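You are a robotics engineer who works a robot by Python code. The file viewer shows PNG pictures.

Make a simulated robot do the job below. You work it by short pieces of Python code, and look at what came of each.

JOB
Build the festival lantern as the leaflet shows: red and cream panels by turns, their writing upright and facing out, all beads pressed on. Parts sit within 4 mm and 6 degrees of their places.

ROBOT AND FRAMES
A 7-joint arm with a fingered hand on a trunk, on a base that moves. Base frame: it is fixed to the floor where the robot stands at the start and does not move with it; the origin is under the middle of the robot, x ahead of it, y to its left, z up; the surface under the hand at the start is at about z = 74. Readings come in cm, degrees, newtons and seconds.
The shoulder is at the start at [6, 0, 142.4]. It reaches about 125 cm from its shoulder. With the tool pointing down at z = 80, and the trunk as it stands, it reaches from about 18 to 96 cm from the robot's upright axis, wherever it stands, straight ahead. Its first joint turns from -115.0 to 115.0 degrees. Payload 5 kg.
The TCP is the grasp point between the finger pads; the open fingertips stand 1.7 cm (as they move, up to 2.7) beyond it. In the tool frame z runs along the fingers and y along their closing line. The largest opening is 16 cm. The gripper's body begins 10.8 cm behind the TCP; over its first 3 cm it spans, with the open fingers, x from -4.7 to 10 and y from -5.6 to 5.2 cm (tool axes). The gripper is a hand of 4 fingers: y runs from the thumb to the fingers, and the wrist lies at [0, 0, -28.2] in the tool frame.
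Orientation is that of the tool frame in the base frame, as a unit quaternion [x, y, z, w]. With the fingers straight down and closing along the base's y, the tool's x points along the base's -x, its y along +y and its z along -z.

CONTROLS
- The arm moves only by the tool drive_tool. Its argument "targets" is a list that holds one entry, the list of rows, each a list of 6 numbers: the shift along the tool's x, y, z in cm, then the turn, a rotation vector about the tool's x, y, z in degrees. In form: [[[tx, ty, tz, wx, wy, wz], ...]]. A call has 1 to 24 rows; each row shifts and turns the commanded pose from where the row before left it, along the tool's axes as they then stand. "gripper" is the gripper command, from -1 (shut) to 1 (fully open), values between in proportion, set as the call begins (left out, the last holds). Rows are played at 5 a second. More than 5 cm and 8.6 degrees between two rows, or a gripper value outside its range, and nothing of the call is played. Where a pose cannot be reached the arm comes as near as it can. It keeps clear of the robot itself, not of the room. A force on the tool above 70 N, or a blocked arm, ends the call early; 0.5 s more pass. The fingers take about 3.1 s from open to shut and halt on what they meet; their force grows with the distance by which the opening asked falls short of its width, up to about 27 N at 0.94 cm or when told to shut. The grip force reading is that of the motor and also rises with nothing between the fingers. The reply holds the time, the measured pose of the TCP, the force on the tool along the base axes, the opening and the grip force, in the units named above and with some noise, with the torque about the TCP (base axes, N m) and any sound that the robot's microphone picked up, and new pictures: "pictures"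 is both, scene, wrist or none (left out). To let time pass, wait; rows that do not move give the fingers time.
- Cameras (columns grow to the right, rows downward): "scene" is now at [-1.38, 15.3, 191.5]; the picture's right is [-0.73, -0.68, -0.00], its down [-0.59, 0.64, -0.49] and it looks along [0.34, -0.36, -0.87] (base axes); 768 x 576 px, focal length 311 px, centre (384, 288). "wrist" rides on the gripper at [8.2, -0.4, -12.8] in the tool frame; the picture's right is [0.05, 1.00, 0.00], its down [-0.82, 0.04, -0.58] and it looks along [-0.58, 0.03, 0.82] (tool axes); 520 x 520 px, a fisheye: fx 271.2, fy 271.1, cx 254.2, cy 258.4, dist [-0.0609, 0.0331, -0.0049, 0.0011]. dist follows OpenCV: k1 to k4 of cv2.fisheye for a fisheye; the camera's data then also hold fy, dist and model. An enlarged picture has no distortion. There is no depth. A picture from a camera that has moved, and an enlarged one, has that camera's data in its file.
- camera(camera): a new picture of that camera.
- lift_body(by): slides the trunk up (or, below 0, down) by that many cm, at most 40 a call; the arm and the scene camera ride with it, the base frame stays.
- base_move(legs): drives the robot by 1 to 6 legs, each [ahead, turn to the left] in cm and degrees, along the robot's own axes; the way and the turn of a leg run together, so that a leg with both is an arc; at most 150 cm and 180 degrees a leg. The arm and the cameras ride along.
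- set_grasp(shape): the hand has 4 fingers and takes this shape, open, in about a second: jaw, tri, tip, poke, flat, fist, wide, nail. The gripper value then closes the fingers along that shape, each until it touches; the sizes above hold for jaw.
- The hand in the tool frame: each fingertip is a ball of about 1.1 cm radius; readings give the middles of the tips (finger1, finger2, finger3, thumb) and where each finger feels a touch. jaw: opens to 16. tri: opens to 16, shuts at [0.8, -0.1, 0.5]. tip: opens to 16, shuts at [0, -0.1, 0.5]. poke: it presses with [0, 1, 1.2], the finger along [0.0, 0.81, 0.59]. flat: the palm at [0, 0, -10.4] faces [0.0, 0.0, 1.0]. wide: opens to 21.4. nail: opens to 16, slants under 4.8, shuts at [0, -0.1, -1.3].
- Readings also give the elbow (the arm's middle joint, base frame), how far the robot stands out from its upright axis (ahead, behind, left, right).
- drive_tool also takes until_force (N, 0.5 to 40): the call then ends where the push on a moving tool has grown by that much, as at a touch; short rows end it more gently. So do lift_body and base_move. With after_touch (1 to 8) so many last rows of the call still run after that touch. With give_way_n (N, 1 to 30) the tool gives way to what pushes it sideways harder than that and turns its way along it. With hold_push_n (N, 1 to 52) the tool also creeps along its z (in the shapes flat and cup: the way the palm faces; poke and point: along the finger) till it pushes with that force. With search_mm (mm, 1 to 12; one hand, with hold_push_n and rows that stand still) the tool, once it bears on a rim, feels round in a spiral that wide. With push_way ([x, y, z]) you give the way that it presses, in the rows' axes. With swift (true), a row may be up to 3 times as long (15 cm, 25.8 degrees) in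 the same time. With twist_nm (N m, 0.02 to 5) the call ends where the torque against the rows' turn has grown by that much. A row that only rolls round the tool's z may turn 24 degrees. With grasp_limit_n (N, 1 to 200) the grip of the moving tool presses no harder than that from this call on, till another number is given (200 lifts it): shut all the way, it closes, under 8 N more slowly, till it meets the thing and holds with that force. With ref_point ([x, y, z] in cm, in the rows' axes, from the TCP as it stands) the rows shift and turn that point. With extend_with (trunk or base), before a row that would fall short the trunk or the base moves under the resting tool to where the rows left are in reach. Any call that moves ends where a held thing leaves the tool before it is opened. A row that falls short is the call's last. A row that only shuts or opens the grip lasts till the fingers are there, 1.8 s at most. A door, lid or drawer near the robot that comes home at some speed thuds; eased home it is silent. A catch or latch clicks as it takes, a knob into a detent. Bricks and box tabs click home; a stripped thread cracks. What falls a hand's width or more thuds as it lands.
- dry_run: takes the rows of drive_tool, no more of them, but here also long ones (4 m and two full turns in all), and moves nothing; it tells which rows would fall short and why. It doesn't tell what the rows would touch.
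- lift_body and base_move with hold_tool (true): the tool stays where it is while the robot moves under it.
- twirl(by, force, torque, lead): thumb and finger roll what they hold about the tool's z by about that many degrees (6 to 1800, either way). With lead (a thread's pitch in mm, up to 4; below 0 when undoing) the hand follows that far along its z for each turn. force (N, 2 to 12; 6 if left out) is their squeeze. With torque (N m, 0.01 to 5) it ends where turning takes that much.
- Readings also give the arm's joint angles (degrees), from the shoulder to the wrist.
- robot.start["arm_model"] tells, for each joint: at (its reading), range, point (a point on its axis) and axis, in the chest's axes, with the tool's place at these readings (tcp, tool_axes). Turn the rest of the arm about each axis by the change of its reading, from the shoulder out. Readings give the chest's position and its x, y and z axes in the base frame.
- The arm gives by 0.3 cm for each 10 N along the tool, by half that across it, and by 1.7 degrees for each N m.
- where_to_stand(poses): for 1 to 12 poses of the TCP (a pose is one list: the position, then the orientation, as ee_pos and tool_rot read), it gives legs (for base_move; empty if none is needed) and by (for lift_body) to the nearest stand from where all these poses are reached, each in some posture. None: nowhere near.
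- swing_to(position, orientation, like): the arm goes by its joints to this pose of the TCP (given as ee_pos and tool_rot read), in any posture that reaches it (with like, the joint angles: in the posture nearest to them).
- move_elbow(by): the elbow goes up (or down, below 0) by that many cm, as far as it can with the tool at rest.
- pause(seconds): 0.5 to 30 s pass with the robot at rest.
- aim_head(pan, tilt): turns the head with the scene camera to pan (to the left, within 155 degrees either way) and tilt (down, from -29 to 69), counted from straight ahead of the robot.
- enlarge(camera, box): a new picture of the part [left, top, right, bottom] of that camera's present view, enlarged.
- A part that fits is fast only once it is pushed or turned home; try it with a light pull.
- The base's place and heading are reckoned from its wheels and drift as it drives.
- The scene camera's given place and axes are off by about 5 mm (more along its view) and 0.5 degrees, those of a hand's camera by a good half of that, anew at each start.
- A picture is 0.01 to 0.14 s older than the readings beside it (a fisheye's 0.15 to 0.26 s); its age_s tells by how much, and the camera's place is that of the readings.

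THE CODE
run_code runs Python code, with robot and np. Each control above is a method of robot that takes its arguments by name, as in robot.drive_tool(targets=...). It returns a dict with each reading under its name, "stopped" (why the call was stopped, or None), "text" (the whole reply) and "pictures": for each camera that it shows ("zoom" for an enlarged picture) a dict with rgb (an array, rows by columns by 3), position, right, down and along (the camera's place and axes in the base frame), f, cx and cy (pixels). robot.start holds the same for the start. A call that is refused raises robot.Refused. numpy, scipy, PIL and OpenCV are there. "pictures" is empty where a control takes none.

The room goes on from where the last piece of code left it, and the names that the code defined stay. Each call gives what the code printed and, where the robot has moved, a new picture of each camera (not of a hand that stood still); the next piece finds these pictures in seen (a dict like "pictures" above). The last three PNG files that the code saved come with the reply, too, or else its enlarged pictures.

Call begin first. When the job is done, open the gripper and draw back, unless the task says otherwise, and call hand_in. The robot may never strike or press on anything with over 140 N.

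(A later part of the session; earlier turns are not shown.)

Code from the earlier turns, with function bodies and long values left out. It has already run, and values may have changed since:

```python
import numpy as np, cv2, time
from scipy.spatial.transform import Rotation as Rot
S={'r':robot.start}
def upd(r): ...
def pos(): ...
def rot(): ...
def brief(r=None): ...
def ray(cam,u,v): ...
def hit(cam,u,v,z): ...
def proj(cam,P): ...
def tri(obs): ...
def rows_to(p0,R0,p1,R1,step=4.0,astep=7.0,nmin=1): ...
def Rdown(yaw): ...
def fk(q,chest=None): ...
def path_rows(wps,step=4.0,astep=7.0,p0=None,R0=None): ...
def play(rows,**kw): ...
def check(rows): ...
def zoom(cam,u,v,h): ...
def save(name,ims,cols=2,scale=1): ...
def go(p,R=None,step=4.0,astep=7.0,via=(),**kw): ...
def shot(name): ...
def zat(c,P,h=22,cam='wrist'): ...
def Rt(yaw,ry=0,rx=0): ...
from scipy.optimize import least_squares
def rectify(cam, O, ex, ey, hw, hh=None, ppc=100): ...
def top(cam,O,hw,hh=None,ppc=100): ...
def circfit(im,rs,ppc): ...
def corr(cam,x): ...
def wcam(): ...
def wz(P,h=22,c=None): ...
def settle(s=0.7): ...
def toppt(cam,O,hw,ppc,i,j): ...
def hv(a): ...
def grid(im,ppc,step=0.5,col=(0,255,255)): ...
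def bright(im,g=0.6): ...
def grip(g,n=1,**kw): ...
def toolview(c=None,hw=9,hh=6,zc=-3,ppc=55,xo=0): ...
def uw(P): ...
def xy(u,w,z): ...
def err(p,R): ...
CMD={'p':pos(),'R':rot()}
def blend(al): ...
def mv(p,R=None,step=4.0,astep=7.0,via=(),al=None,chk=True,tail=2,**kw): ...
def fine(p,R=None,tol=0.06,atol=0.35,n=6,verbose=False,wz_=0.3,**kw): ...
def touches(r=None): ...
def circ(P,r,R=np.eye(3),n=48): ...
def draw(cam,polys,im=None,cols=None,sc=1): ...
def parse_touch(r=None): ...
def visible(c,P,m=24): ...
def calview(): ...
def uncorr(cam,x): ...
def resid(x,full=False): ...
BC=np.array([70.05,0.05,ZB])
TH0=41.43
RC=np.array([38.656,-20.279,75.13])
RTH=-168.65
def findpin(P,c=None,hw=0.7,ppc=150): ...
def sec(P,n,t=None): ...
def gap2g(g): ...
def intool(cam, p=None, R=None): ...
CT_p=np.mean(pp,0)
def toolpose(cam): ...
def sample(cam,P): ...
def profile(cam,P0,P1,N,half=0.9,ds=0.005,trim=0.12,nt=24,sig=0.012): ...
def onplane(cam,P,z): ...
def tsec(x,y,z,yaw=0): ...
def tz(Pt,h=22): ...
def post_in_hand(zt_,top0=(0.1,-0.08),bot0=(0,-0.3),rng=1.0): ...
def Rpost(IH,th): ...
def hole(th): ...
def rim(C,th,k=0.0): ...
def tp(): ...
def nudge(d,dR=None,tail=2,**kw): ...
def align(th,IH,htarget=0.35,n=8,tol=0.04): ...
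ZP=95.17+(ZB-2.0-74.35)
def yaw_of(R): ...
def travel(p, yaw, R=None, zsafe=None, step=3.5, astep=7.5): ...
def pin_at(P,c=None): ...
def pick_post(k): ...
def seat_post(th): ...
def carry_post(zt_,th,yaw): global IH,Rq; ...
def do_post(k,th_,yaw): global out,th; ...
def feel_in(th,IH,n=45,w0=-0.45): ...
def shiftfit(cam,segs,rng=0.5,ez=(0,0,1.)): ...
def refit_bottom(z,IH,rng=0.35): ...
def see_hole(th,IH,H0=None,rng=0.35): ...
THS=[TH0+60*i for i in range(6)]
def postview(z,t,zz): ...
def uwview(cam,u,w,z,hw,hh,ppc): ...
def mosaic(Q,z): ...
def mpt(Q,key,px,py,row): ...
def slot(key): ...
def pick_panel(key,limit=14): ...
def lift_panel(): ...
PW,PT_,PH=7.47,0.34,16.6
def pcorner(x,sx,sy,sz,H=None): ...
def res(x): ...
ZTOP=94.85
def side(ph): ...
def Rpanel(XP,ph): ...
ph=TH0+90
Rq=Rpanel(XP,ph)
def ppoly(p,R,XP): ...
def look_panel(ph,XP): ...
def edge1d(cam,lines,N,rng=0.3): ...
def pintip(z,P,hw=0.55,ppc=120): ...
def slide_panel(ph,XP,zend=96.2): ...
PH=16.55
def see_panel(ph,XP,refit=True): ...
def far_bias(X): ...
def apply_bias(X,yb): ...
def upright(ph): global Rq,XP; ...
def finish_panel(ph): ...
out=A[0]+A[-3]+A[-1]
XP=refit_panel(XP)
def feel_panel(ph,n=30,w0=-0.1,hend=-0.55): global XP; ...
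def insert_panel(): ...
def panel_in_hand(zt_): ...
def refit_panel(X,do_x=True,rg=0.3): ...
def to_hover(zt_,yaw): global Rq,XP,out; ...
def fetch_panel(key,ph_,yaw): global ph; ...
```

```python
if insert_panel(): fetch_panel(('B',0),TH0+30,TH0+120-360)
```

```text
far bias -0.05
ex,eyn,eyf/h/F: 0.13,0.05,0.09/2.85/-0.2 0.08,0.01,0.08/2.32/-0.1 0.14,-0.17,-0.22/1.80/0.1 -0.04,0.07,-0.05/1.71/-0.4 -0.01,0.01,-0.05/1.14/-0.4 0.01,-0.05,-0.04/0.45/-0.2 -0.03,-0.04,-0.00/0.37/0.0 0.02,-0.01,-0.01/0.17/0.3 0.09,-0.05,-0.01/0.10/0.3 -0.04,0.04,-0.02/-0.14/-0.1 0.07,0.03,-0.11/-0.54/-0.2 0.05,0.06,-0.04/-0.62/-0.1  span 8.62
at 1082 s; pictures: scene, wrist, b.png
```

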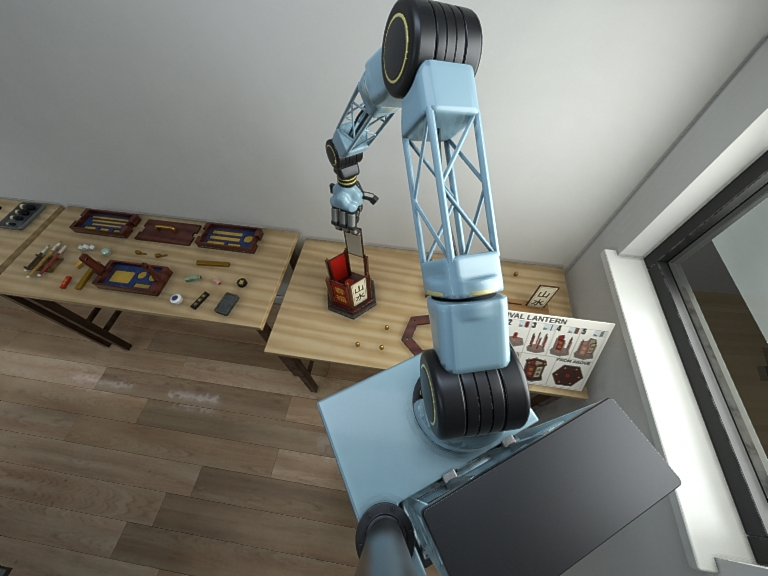

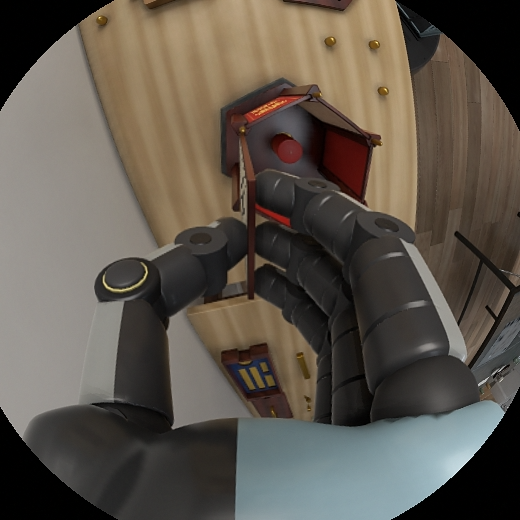

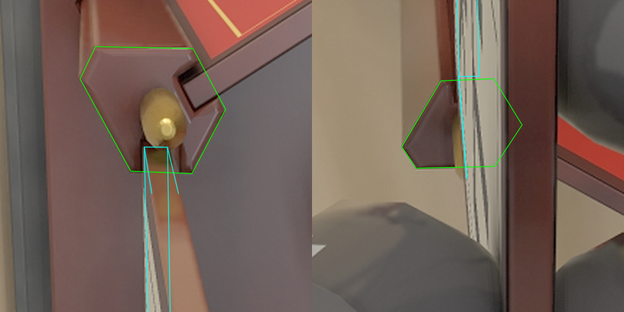

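```python
for i in range(2):
    m=see_panel(ph,XP,refit=False);nudge(0.06*m['a']);settle(0.6);m=see_panel(ph,XP,refit=False);print(m['txt'],S['r']['mean force'])
save('a.png',m['ims'],scale=0.8)
```

```text
ex 0.03 eyn 0.07 eyf -0.05 h -0.68 (dz -0.00) | refit 0.00 0.00 span 8.69 [0.17, 0.13, -0.31]
ex 0.02 eyn -0.01 eyf -0.13 h -0.64 (dz 0.01) | refit 0.00 0.00 span 8.72 [-0.3, 0.4, 0.16]
at 1084 s; pictures: scene, wrist, a.png
```

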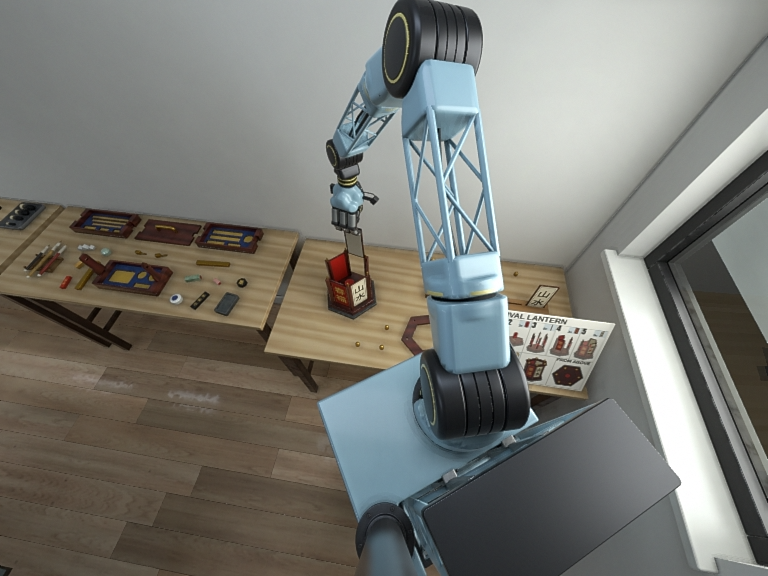

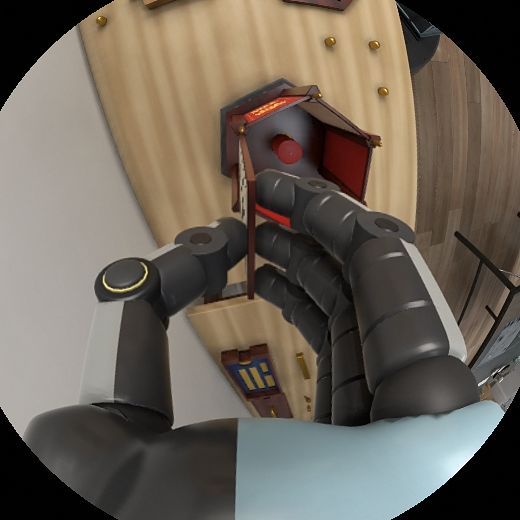

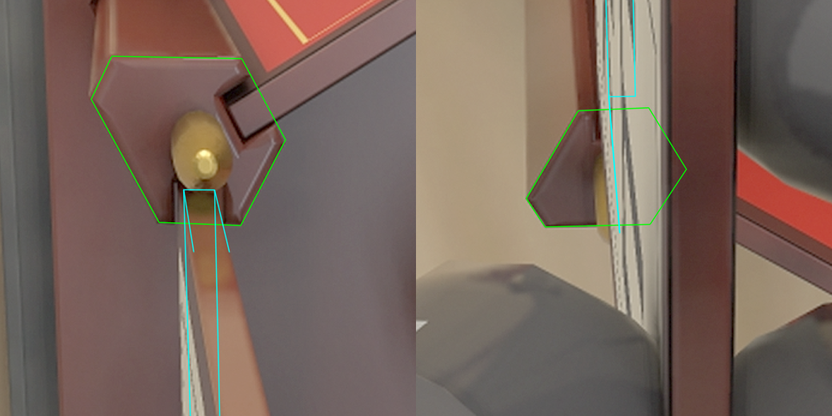

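```python
nudge(-0.04*m['n'])
for i in range(6):
    nudge(-0.08*m['a']);settle(0.6);m=see_panel(ph,XP,refit=False);print(m['txt'],S['r']['mean force'])
    if float(m['txt'][-4:])<8.48: break
save('a.png',m['ims'],scale=0.8)
```

```text
ex 0.04 eyn 0.08 eyf -0.02 h -0.77 (dz 0.01) | refit 0.00 0.00 span 8.60 [-0.19, 0.18, -0.5]
ex 0.06 eyn 0.07 eyf -0.05 h -0.44 (dz 0.01) | refit 0.00 0.00 span 8.62 [0.1, 0.19, 0.02]
ex 0.01 eyn 0.12 eyf -0.05 h -0.60 (dz 0.01) | refit 0.00 0.00 span 8.50 [-0.12, -0.06, 0.03]
ex 0.01 eyn 0.13 eyf -0.04 h -0.60 (dz 0.01) | refit 0.00 0.00 span 8.49 [-0.09, -0.21, 0.08]
ex 0.14 eyn 0.16 eyf -0.00 h -0.62 (dz 0.01) | refit 0.00 0.00 span 8.47 [-0.1, 0.68, -0.17]
at 1091 s; pictures: scene, wrist, a.png
```

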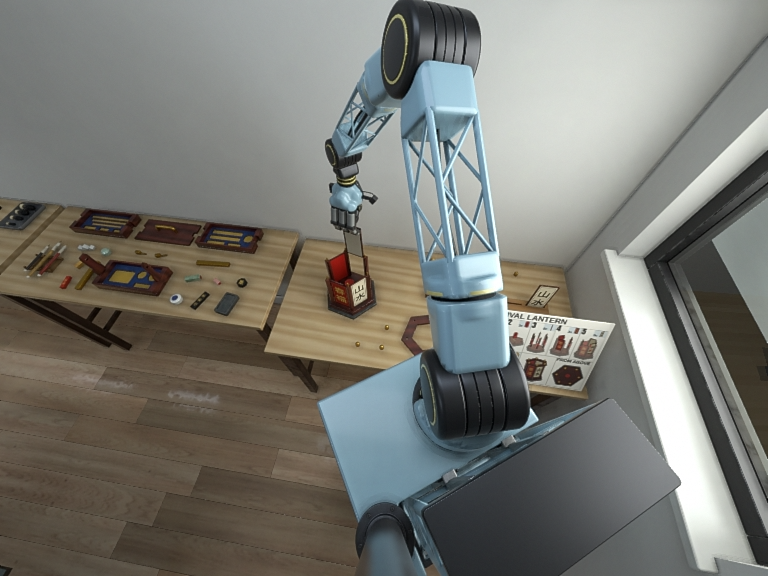

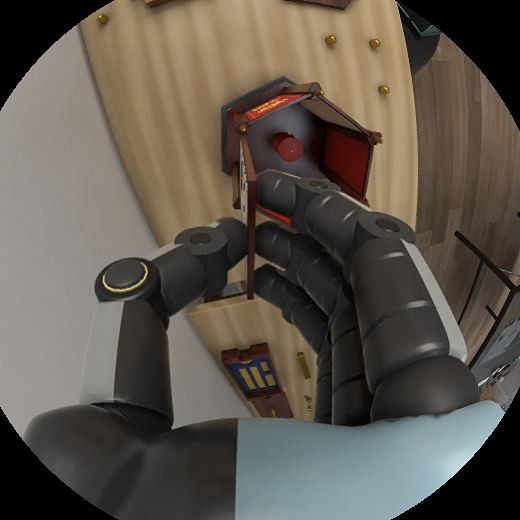

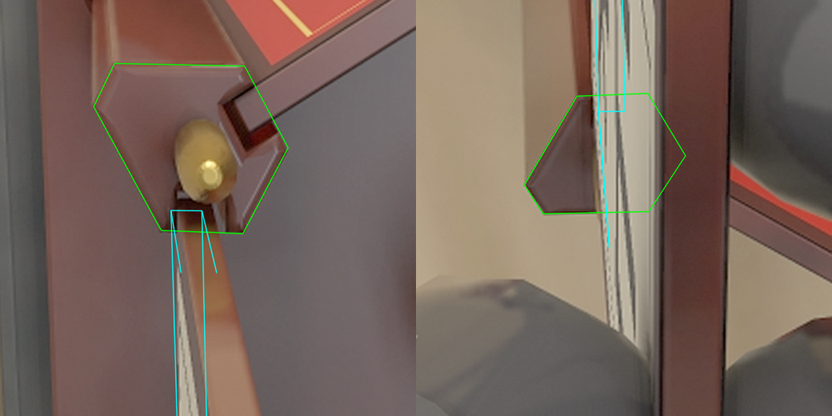

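```python
sgn=np.cross(m['a'],m['n'])[2]
nudge(0.08*m['n']+0.03*m['a'],Rot.from_rotvec([0,0,sgn*0.08/PW]).as_matrix())
imf=finish_panel(ph);save('b.png',[imf],scale=0.7)
fetch_panel(('B',0),TH0+30,TH0+120-360)
```

```text
[74.96, -5.37, 103.91] top off [-0.034 -0.079] [0.1, -0.24, -0.25] [0.0, -0.04, 0.0]
[75.19, -5.21, 99.99] top off [-0.003  0.092] [0.19, -0.01, -0.43] [0.02, 0.04, 0.0]
[75.01, -5.29, 96.23] top off [-0.208 -0.02 ] [-0.09, -0.15, 0.09] [-0.02, -0.02, 0.0]
STOPPED stopped in row 6: the force on the tool changed by as much as was asked; the commanded pose now lies on the row's line, as far along as the tool got
top of panel at 96.21
t 1128.5 pos [30.37, -67.21, 90.76] rot [0.883, 0.469, -0.002, 0.001] F [-0.3, 0.0, 0.8] T [-0.01, -0.02, -0.04] gap 0.01 gf 14.2 stop None
[[3.02, -0.01, 0.69], [-0.03, -0.02, 0.54], [-3.0, 0.02, 0.65], [0.01, -0.34, 0.36]] [[3.0, 0.79, 0.68], [-0.04, 0.94, 0.59], [-3.04, 0.9, 0.65], [0.03, -1.4, 0.38]] [0.48, -0.33, -0.03]
t 1131.4 pos [30.34, -67.47, 95.85] rot [0.883, 0.469, -0.002, 0.0] F [-0.2, -0.2, 1.0] T [-0.01, 0.03, -0.02] gap 0.01 gf 14.2 stop None
seed [ 0.    -0.092 -0.352  4.8    0.    -1.042]
panel in hand [-0.165 -0.03  -0.352  4.859  0.415 -0.653]
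[-42.5, 54.9, -50.5, 100.4, 47.3, 51.6, 81.2]
[-0.17  -0.057 -0.352  5.081 -0.017  0.161] 0.035000000000000295
ex -0.02 eyn 0.22 eyf 0.23 h 2.94 (dz 0.00) | refit 0.00 0.00 span 8.49
at 1150 s; pictures: scene, wrist, b.png, a.png
```

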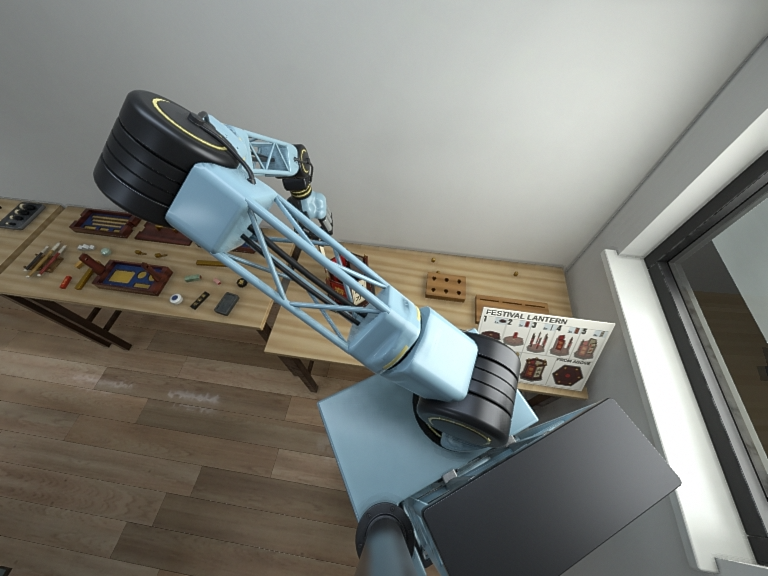

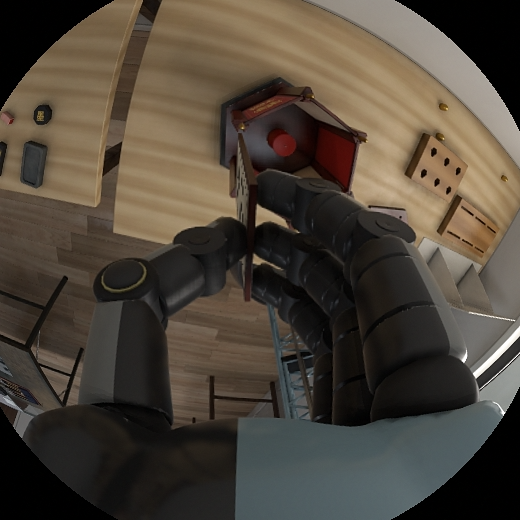

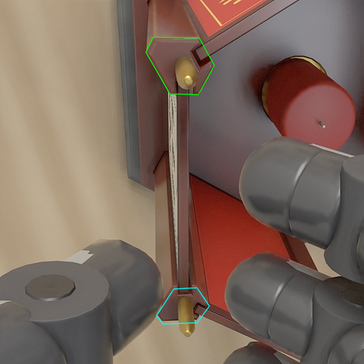

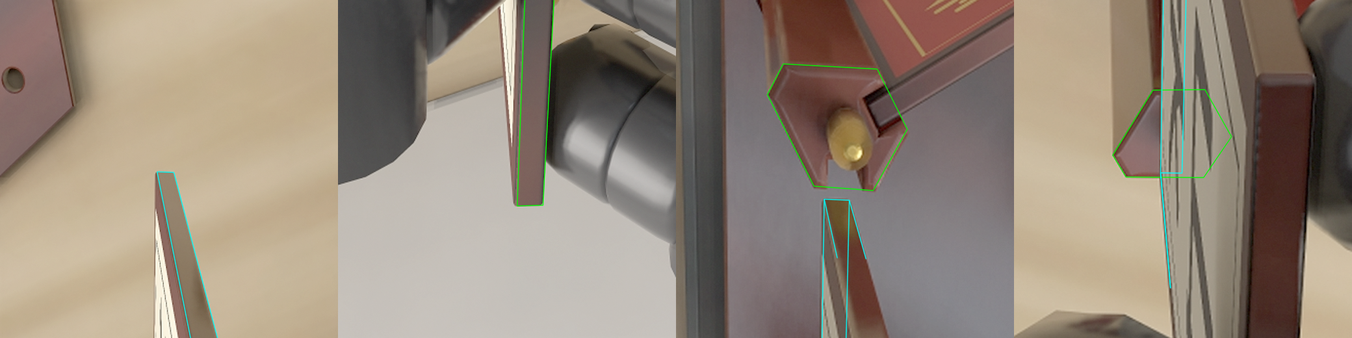

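```python
print(insert_panel())
```

```text
far bias 0.04
ex,eyn,eyf/h/F: -0.01,0.23,0.23/2.94/-0.1 0.02,0.12,0.13/2.76/-0.1 0.18,-0.08,-0.11/2.20/0.1 0.08,-0.06,-0.09/2.29/-0.3 -0.00,0.01,-0.02/1.68/0.3 -0.02,0.01,0.04/1.19/0.1 -0.06,0.06,0.09/0.60/-0.0 -0.07,0.03,-0.00/0.29/-0.0 -0.07,0.05,0.02/0.04/0.2 0.03,-0.03,-0.01/-0.17/0.4 0.02,-0.01,0.01/-0.38/0.1 -0.00,0.01,0.04/-0.42/-0.0 0.01,-0.05,-0.02/-0.78/-0.2  span 8.45
[72.6, 6.76, 104.02] top off [-0.014 -0.022] [0.24, -0.64, -0.31] [-0.02, -0.01, -0.01]
[72.34, 6.84, 99.96] top off [-0.249  0.02 ] [-0.35, -0.03, -0.13] [0.03, 0.0, -0.01]
[72.38, 6.77, 95.96] top off [-0.084  0.121] [0.42, 0.3, -0.26] [0.03, 0.01, -0.02]
STOPPED stopped in row 14: the force on the tool changed by as much as was asked; the commanded pose now lies on the row's line, as far along as the tool got
top of panel at 94.66
True
at 1186 s; pictures: scene, wrist, b.png
```

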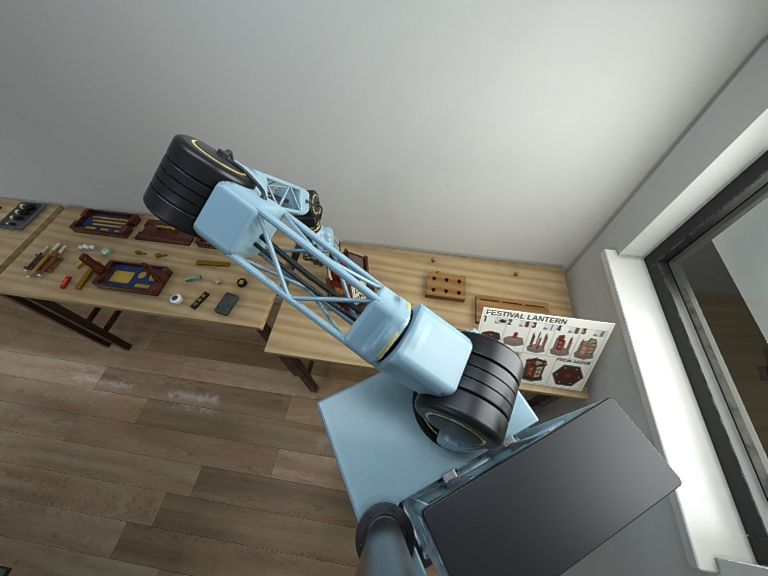

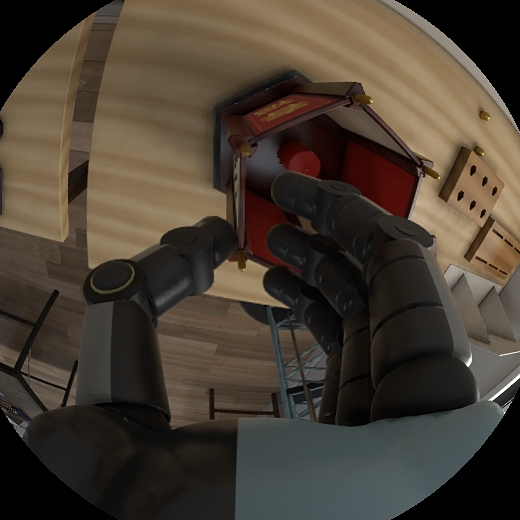

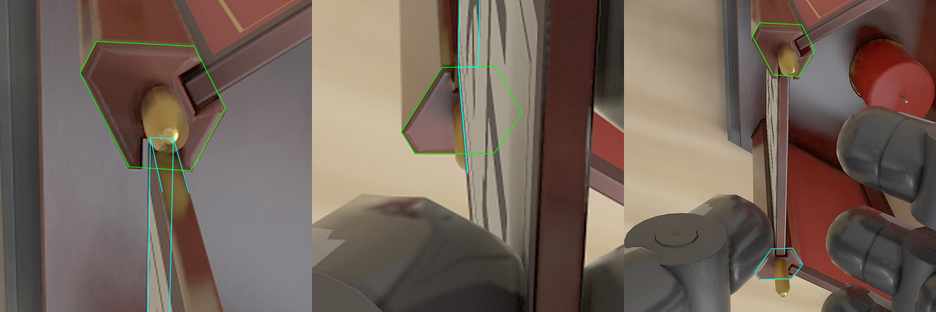

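```python
nudge([0,0,5],step=2)
travel([76,-2,110],-20,zsafe=110);upd(robot.move_elbow(by=15));blend(0.7);grip(1.0)
mv([76,-2,110],Rdown(-20));settle(1)
cA=wcam();TA=[wz(np.r_[hole(t)[:2],ZP-1.5],20,cA) for t in THS]
PINS=np.array([pintip(z,np.r_[hole(t)[:2],ZP]) for z,t in zip(TA,THS)])
print(np.array([[(P-hole(t))@hv(t),(P-hole(t))@hv(t+90)] for P,t in zip(PINS,THS)]).T, (PINS.mean(0)-BC)[:2])
def postview2(z,t,zz):
    O=np.r_[hole(t)[:2],zz];return grid(bright(rectify(z,O,hv(t-90),-hv(t),1.7,ppc=75)),75,0.5)
sc=robot.camera(camera='scene')['pictures']['scene']
u,v=proj(sc,BC+[0,0,9])[0];zs=zoom('scene',u,v,48)
save('a.png',[postview2(z,t,ZTOP) for z,t in zip(TA,THS)],cols=3,scale=1.3);save('b.png',[bright(zs['rgb'],0.8)])
```

```text
[[-0.142 -0.087 -0.071 -0.045 -0.111 -0.15 ]
 [ 0.009  0.013  0.016 -0.032 -0.109 -0.09 ]] [-0.056 -0.018]
at 1199 s; pictures: scene, wrist, a.png, b.png
```

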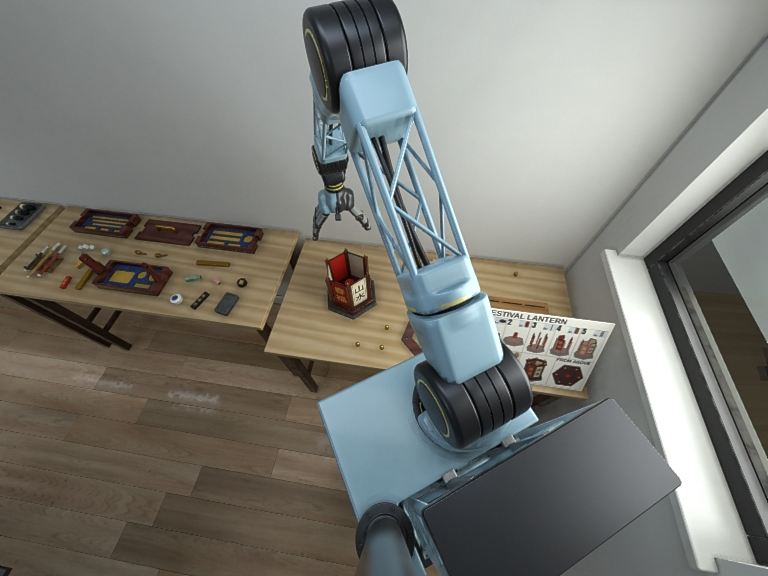

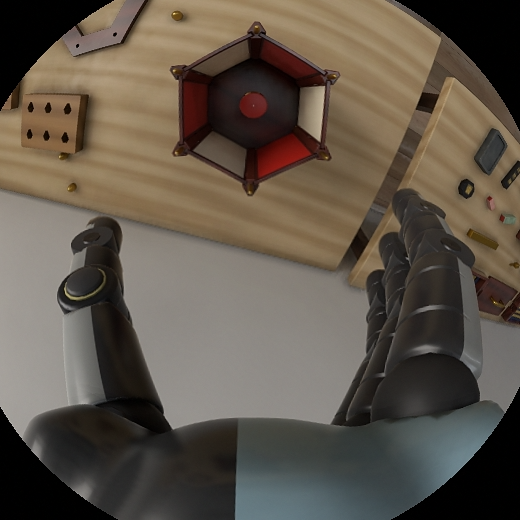

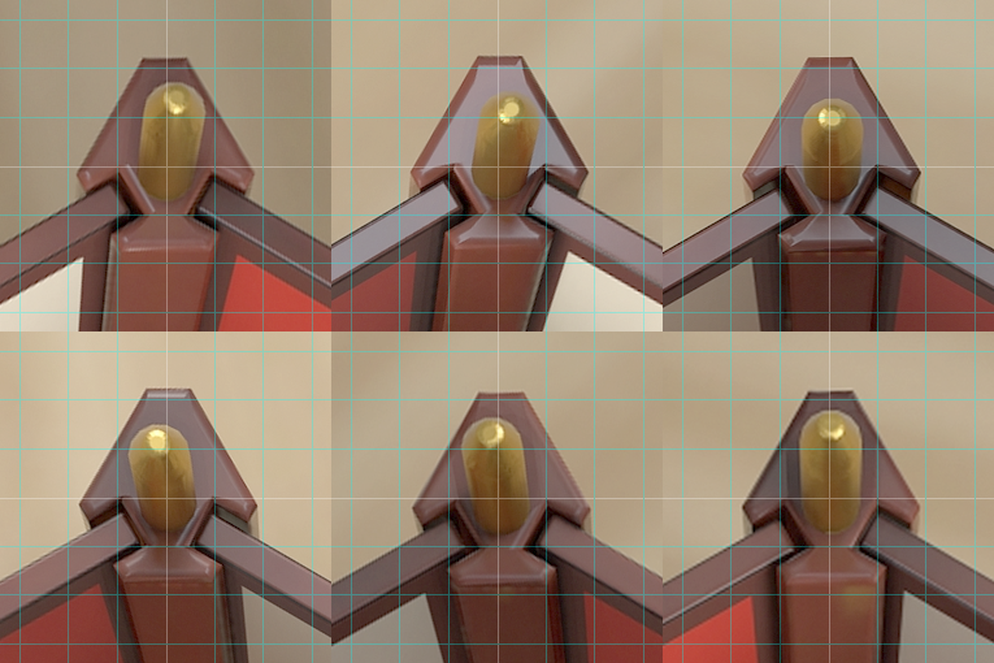

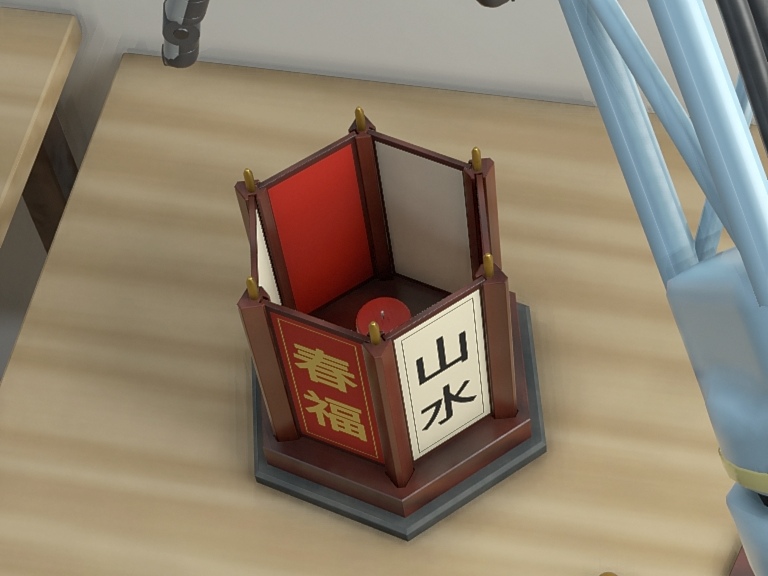

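```python
YR=RTH+120
travel([RC[0],RC[1],100],YR,zsafe=108)
r=upd(robot.set_grasp(shape='wide'));print(r['finger_gap'],r['fingertips'])
for g in (0.9,0.8,0.7,1.0):
    grip(g);r=settle(0.6);print(g,r['finger_gap'],r['fingertips'])
mv([RC[0],RC[1],88],Rdown(YR),step=2);settle()
z=wz(RC,130)
R0=Rdown(YR)
def hexa(C,r,th): return np.array([np.array(C)+r*hv(th+60*i) for i in range(7)])
save('a.png',[draw(z,[hexa(RC,10.8,RTH),hexa(RC,6.4,RTH)]+[circ(RC+8.49*hv(RTH+60*i),0.45) for i in range(6)],bright(z['rgb']),sc=2)])
```

```text
21.21 [[3.0, 11.82, -1.09], [0.0, 11.8, -1.02], [-2.98, 11.82, -1.06], [0.01, -11.83, -1.57]]
0.9 20.4 [[3.02, 11.37, -0.81], [0.03, 11.3, -0.79], [-2.93, 11.21, -0.79], [0.05, -11.41, -1.09]]
0.8 19.18 [[2.96, 10.75, -0.41], [0.0, 10.78, -0.39], [-3.02, 10.65, -0.42], [0.0, -10.98, -0.65]]
0.7 18.51 [[3.02, 10.12, -0.01], [-0.05, 10.12, 0.02], [-2.99, 10.19, -0.03], [-0.01, -10.27, -0.24]]
1.0 21.14 [[2.96, 11.78, -1.03], [-0.02, 11.82, -1.17], [-3.0, 11.9, -1.17], [0.15, -12.09, -1.44]]
at 1213 s; pictures: scene, wrist, a.png
```

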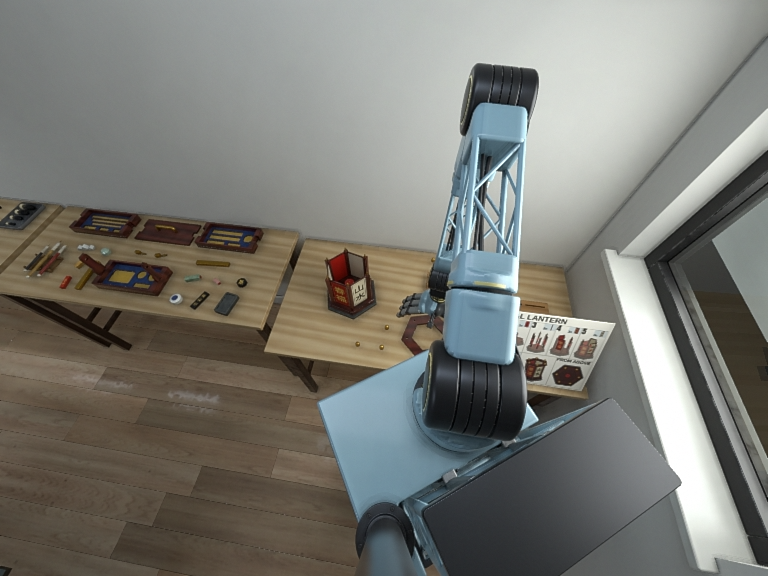

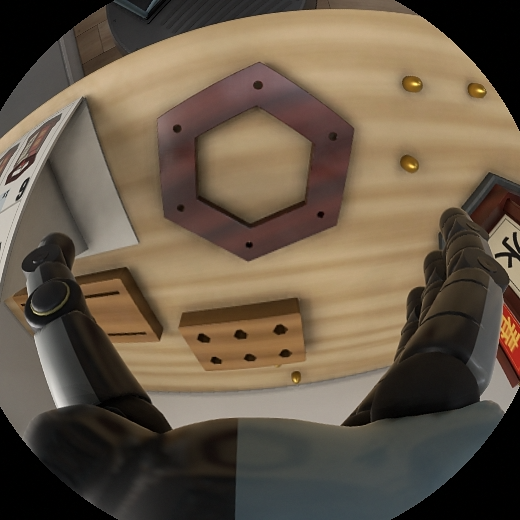

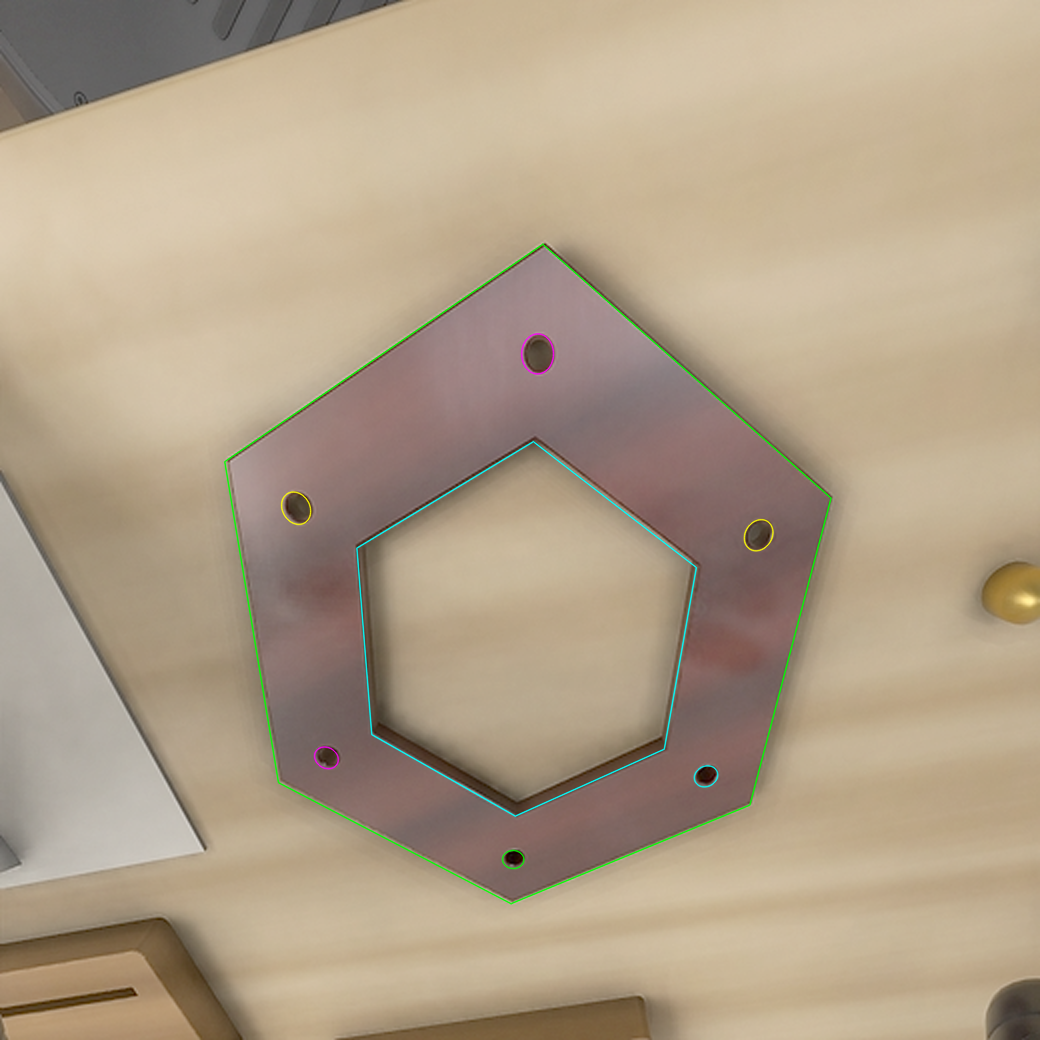

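```python
RO=10.8
grip(0.87);r=settle();print(r['finger_gap'],r['fingertips'])
G=RC+0.05*R0[:,1]
mv([G[0],G[1],78],R0,step=1.5);fine([G[0],G[1],78],R0,tol=0.1,atol=0.3)
r=mv([G[0],G[1],73.8],R0,step=0.15,until_force=2.5);print(r['text'])
c=wcam();p,R=toolpose(c);print(p)
z1=wz(p+R@[0,-10,0],50,c);z2=wz(p+R@[0,10,0],50,c)
save('a.png',[bright(z1['rgb']),bright(z2['rgb'])],scale=0.8)
```

```text
19.94 [[3.01, 11.07, -0.77], [0.01, 11.18, -0.75], [-3.05, 11.12, -0.72], [-0.01, -11.32, -0.87]]
STOPPED stopped in row 3: the force on the tool changed by as much as was asked; the commanded pose now lies on the row's line, as far along as the tool got
t: 1223.8
ee_pos: [38.71, -20.16, 74.21]
tool_rot: [0.413, 0.911, 0.001, 0.001]
wrist_force: [0.7, 0.5, 2.3]
wrist_torque: [0.05, -0.13, -0.02]
finger_gap: 20.21
grip_force: 0.0
shape: wide
fingertips: [[3.01, 11.07, -0.77], [0.0, 11.14, -0.77], [-3.05, 11.08, -0.69], [-0.04, -11.32, -1.02]]
touch: [[3.02, 11.1, 0.25], [0.02, 11.11, 0.19], [-2.95, 11.11, 0.22], [0.06, -11.32, 0.17]]
joint angles: [35.5, 79.5, 3.2, 120.3, 9.0, -20.2, -84.6]
elbow: [46.64, -28.65, 147.08]
joints allow a turn about the tool's z of: [230.0, -200.0]
trunk travel left (down, up): [-77.8, 21.2]
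robot x, y, heading: [0.27, -0.16, -0.0]
stands out: [55.8, 31.0, 35.0, 37.6]
chest position: [0.03, -0.06, 142.41]
chest axes: [[1.0, 0.0, 0.0], [0.0, 1.0, 0.0001], [0.0, -0.0001, 1.0]]
head pan, tilt: [-25.1, 58.0]
stopped in row 3: the force on the tool changed by as much as was asked; the commanded pose now lies on the row's line, as far along as the tool got
[ 38.696 -20.103  74.215]
at 1224 s; pictures: scene, wrist, a.png
```

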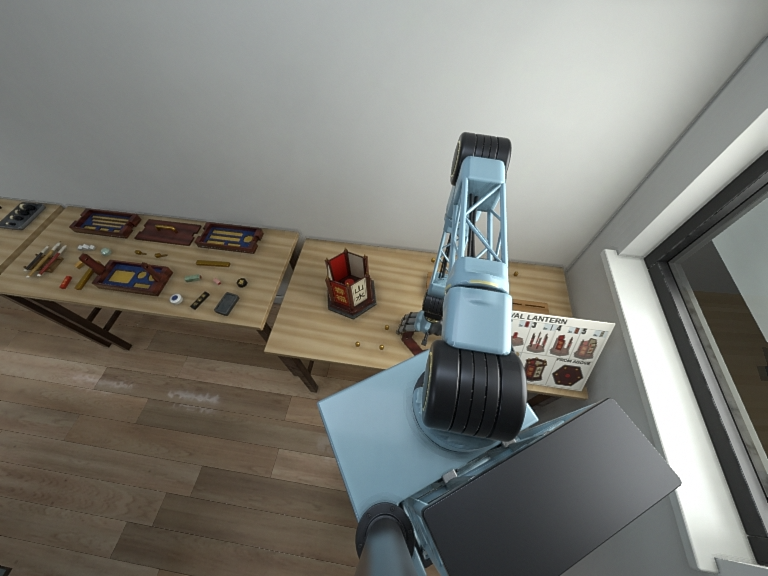

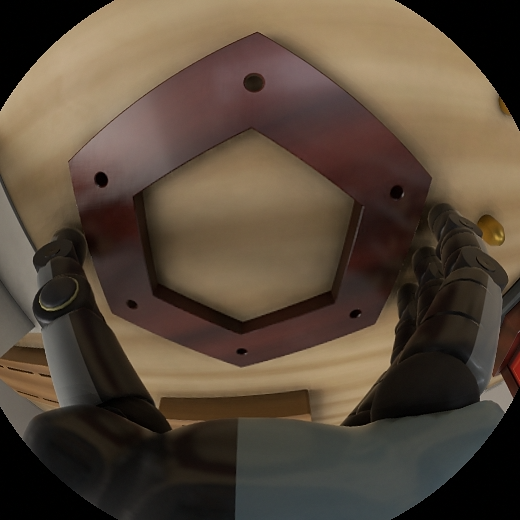

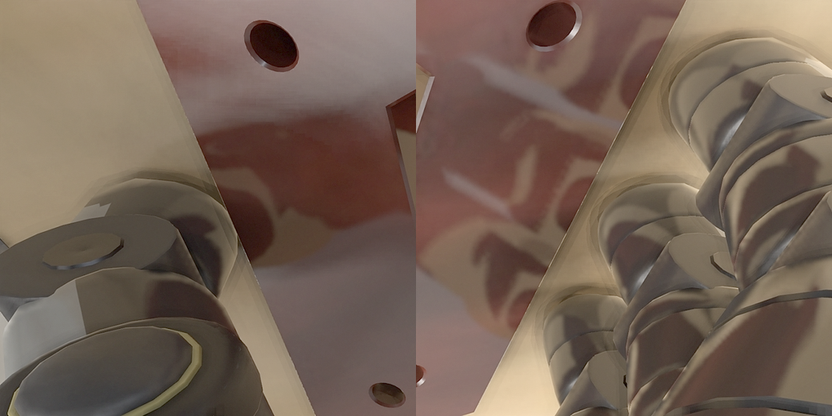

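```python
mv([G[0],G[1],74.72],R0,al=0);brief()
r=grip(0.76,2);r=settle();print(r['ee_pos'],r['finger_gap'],r['fingertips'],r.get('touch'),r['mean force'])
r=grip(-1,3,grasp_limit_n=18);r=settle();print(r['ee_pos'],r['finger_gap'],r['fingertips'],r.get('touch'),r['mean force'],r['grip_force'])
```

```text
t 1224.8 pos [38.73, -20.08, 74.64] rot [0.413, 0.911, 0.0, 0.001] F [0.3, -0.5, -0.4] T [-0.01, 0.0, 0.03] gap 19.96 gf 0.1 stop None
[38.71, -20.09, 74.69] 18.81 [[2.92, 10.45, -0.28], [0.01, 10.45, -0.33], [-3.03, 10.5, -0.33], [0.04, -10.72, -0.47]] [None, [-0.01, 10.27, 0.48], [-2.99, 10.33, 0.59], [0.02, -9.7, -0.13]] [-0.69, -0.68, 1.85]
[38.64, -20.05, 74.84] 18.34 [[2.95, 10.18, -0.08], [0.01, 10.2, -0.06], [-2.97, 10.17, -0.1], [-0.02, -10.51, -0.36]] [[3.01, 9.46, -0.07], [0.0, 9.41, -0.21], [-2.93, 9.46, -0.22], [0.03, -9.5, -0.25]] [0.19, 0.11, 5.16] 18.1
at 1229 s; pictures: scene, wrist
```

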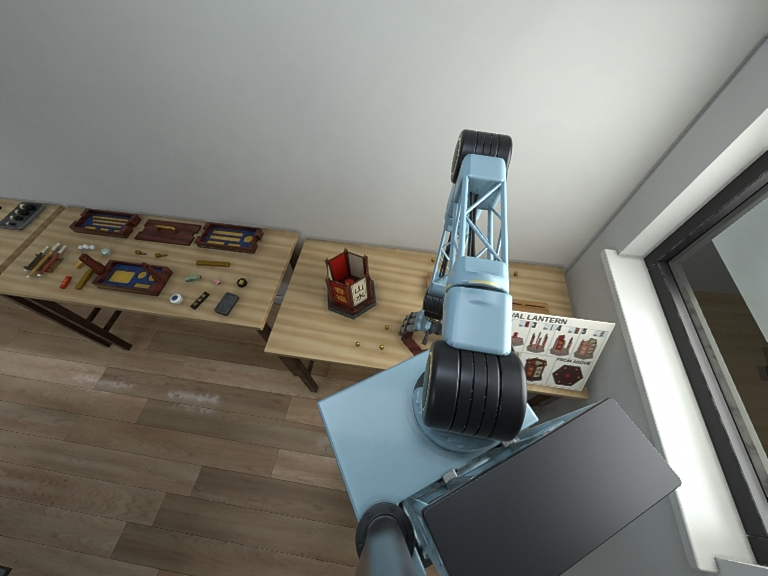

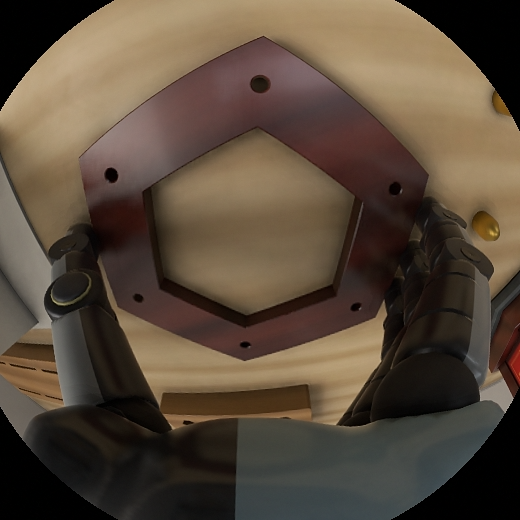

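```python
def ring_in_hand(x0=None):
    # pose of the ring's top face in the tool frame, from its six holes
    x=np.array([0,0,-0.3,0,0,0.]) if x0 is None else x0.copy()
    HP=lambda x,i: x[:3]+Rot.from_rotvec(np.radians(x[3:])).as_matrix()@(8.49*hv(60*i))
    zs=[tz(HP(x,i),22) for i in range(6)];tiles=[]
    for it in range(2):
        ob=[];tiles=[];Rr=Rot.from_rotvec(np.radians(x[3:])).as_matrix()
        for i,z in enumerate(zs):
            O=HP(x,i);hw=1.1 if it==0 else 0.7
            im=rectify(z,O,Rr[:,1],-Rr[:,0],hw,ppc=70);s,a,b,r=circfit(im,[0.455],70)
            P=O+((a+.5)/70-hw)*Rr[:,1]-((b+.5)/70-hw)*Rr[:,0];ob.append(ray(z,*proj(z,P)[0]))
            im=bright(im).copy();cv2.circle(im,(int(a),int(b)),int(r*70),(0,255,0),1);tiles.append(im)
        def res(x):
            o=[]
            for i,d in enumerate(ob):
                v=HP(x,i)-CT_p;o+=list(v-d*(v@d))
            return np.array(o)
        s=least_squares(res,x,loss='soft_l1',f_scale=0.03);x=s.x
    print('ring in hand',x,'rms %.3f'%np.sqrt((s.fun**2).mean()))
    return x,tiles
r=nudge([0,0,1.2],step=0.15);r=settle(1);print(r['ee_pos'],r['finger_gap'],r['fingertips'],r.get('touch'),r['mean force'],r['grip_force'])
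XR,tiles=ring_in_hand()
r=settle(5);print(r.get('touch'),r['mean force'])
XR,tiles=ring_in_hand(XR)
save('a.png',tiles,cols=6,scale=1.5)
```

```text
[38.77, -20.15, 75.76] 18.23 [[3.1, 10.13, -0.01], [0.01, 10.16, 0.0], [-2.97, 10.17, -0.1], [-0.02, -10.51, -0.36]] [[3.02, 9.34, -0.31], [0.05, 9.34, -0.38], [-2.98, 9.41, -0.3], [-0.05, -9.52, -0.27]] [0.04, 0.12, -2.37] 18.9
ring in hand [-0.138 -0.081 -0.198  0.098 -0.19  -0.121] rms 0.003
[[2.95, 9.21, -0.27], [-0.02, 9.27, -0.35], [-2.98, 9.21, -0.25], [0.0, -9.56, -0.27]] [0.17, 0.02, -2.16]
ring in hand [-0.129 -0.125 -0.198  0.131  0.002 -0.127] rms 0.004
at 1237 s; pictures: scene, wrist, a.png
```

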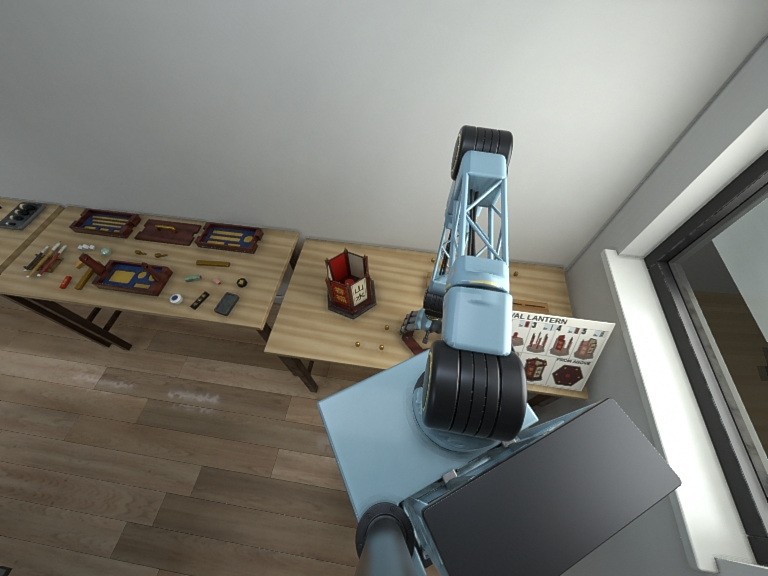

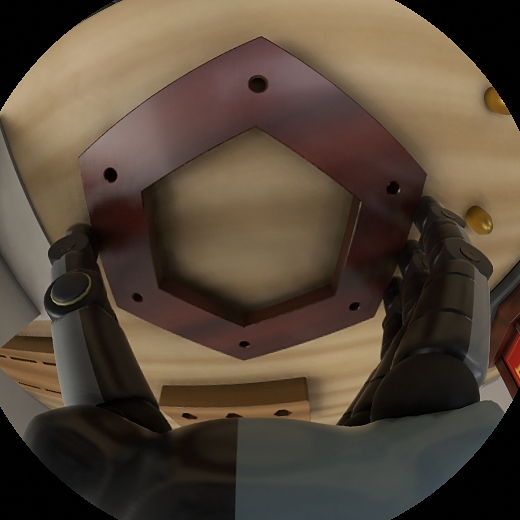

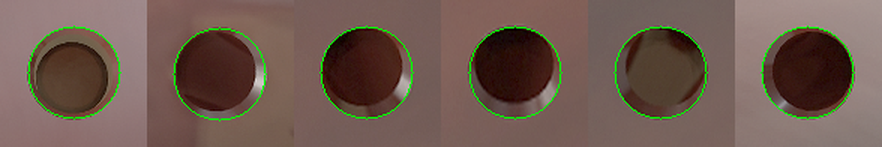

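```python
def smooth(p,R=None,vmax=1.8,wmax=3.0,**kw):
    R=CMD['R'] if R is None else R;p=np.array(p,float);p0=CMD['p'].copy();R0_=CMD['R'].copy()
    ok,t=check(rows_to(p0,R0_,p,R,100,100));assert ok,t
    rv=Rot.from_matrix(R@R0_.T).as_rotvec()
    n=int(np.clip(np.ceil(1.57*max(np.linalg.norm(p-p0)/vmax,np.degrees(np.linalg.norm(rv))/wmax)),3,23))
    f=0.5-0.5*np.cos(np.pi*np.arange(1,n+1)/n)
    wps=[(p0+a*(p-p0),Rot.from_rotvec(a*rv).as_matrix()@R0_) for a in f]
    r=play(path_rows(wps,4.9,8.5,p0,R0_)+[[0]*6],**kw)
    if r['stopped']: blend(1.0);raise Exception(r['stopped'])
    CMD['p']=p;CMD['R']=R;blend(0.5);return r
RT=1.15;YL=TH0+120-180
def Rring(XR): return Rdown(YL)@Rot.from_rotvec(np.radians(XR[3:])).as_matrix().T
r=smooth([41,-17,103.5]);print(r['mean force'] if 'mean force' in r else r['wrist_force'],r.get('touch'))
Rq=Rring(XR);PC=np.r_[BC[:2]+[-0.04,-0.01],0]
pt=PC+[0,0,ZP+3.2+RT]-Rq@XR[:3]
r=smooth(pt+[0,0,2],Rq);S['yaw']=YL
r=smooth(pt,Rq);r=settle(1);print(r['ee_pos'],r['joint angles'],r['mean force'],r.get('touch'))
XR,tiles=ring_in_hand(XR)
zn=wz(np.r_[hole(TH0+120)[:2],ZP],22);zf=wz(np.r_[hole(TH0-60)[:2],ZP-1],22)
save('a.png',[bright(zn['rgb']),draw(zf,[sec(np.r_[hole(TH0-60)[:2],ZTOP],hv(TH0-60))],bright(zf['rgb']))])
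```

```text
[0.4, 1.1, -2.7] [[3.04, 9.17, -0.18], [0.04, 9.15, -0.21], [-2.97, 9.17, -0.24], [-0.02, -9.58, -0.3]]
[70.02, 0.2, 101.09] [-3.6, 51.9, -4.5, 104.9, 9.3, 23.7, -79.3] [0.21, -0.03, -1.98] [[3.04, 9.22, -0.28], [0.06, 9.18, -0.23], [-3.01, 9.2, -0.2], [-0.03, -9.58, -0.13]]
ring in hand [-0.148 -0.142 -0.14   0.072 -0.178 -0.128] rms 0.004
at 1249 s; pictures: scene, wrist, a.png
```

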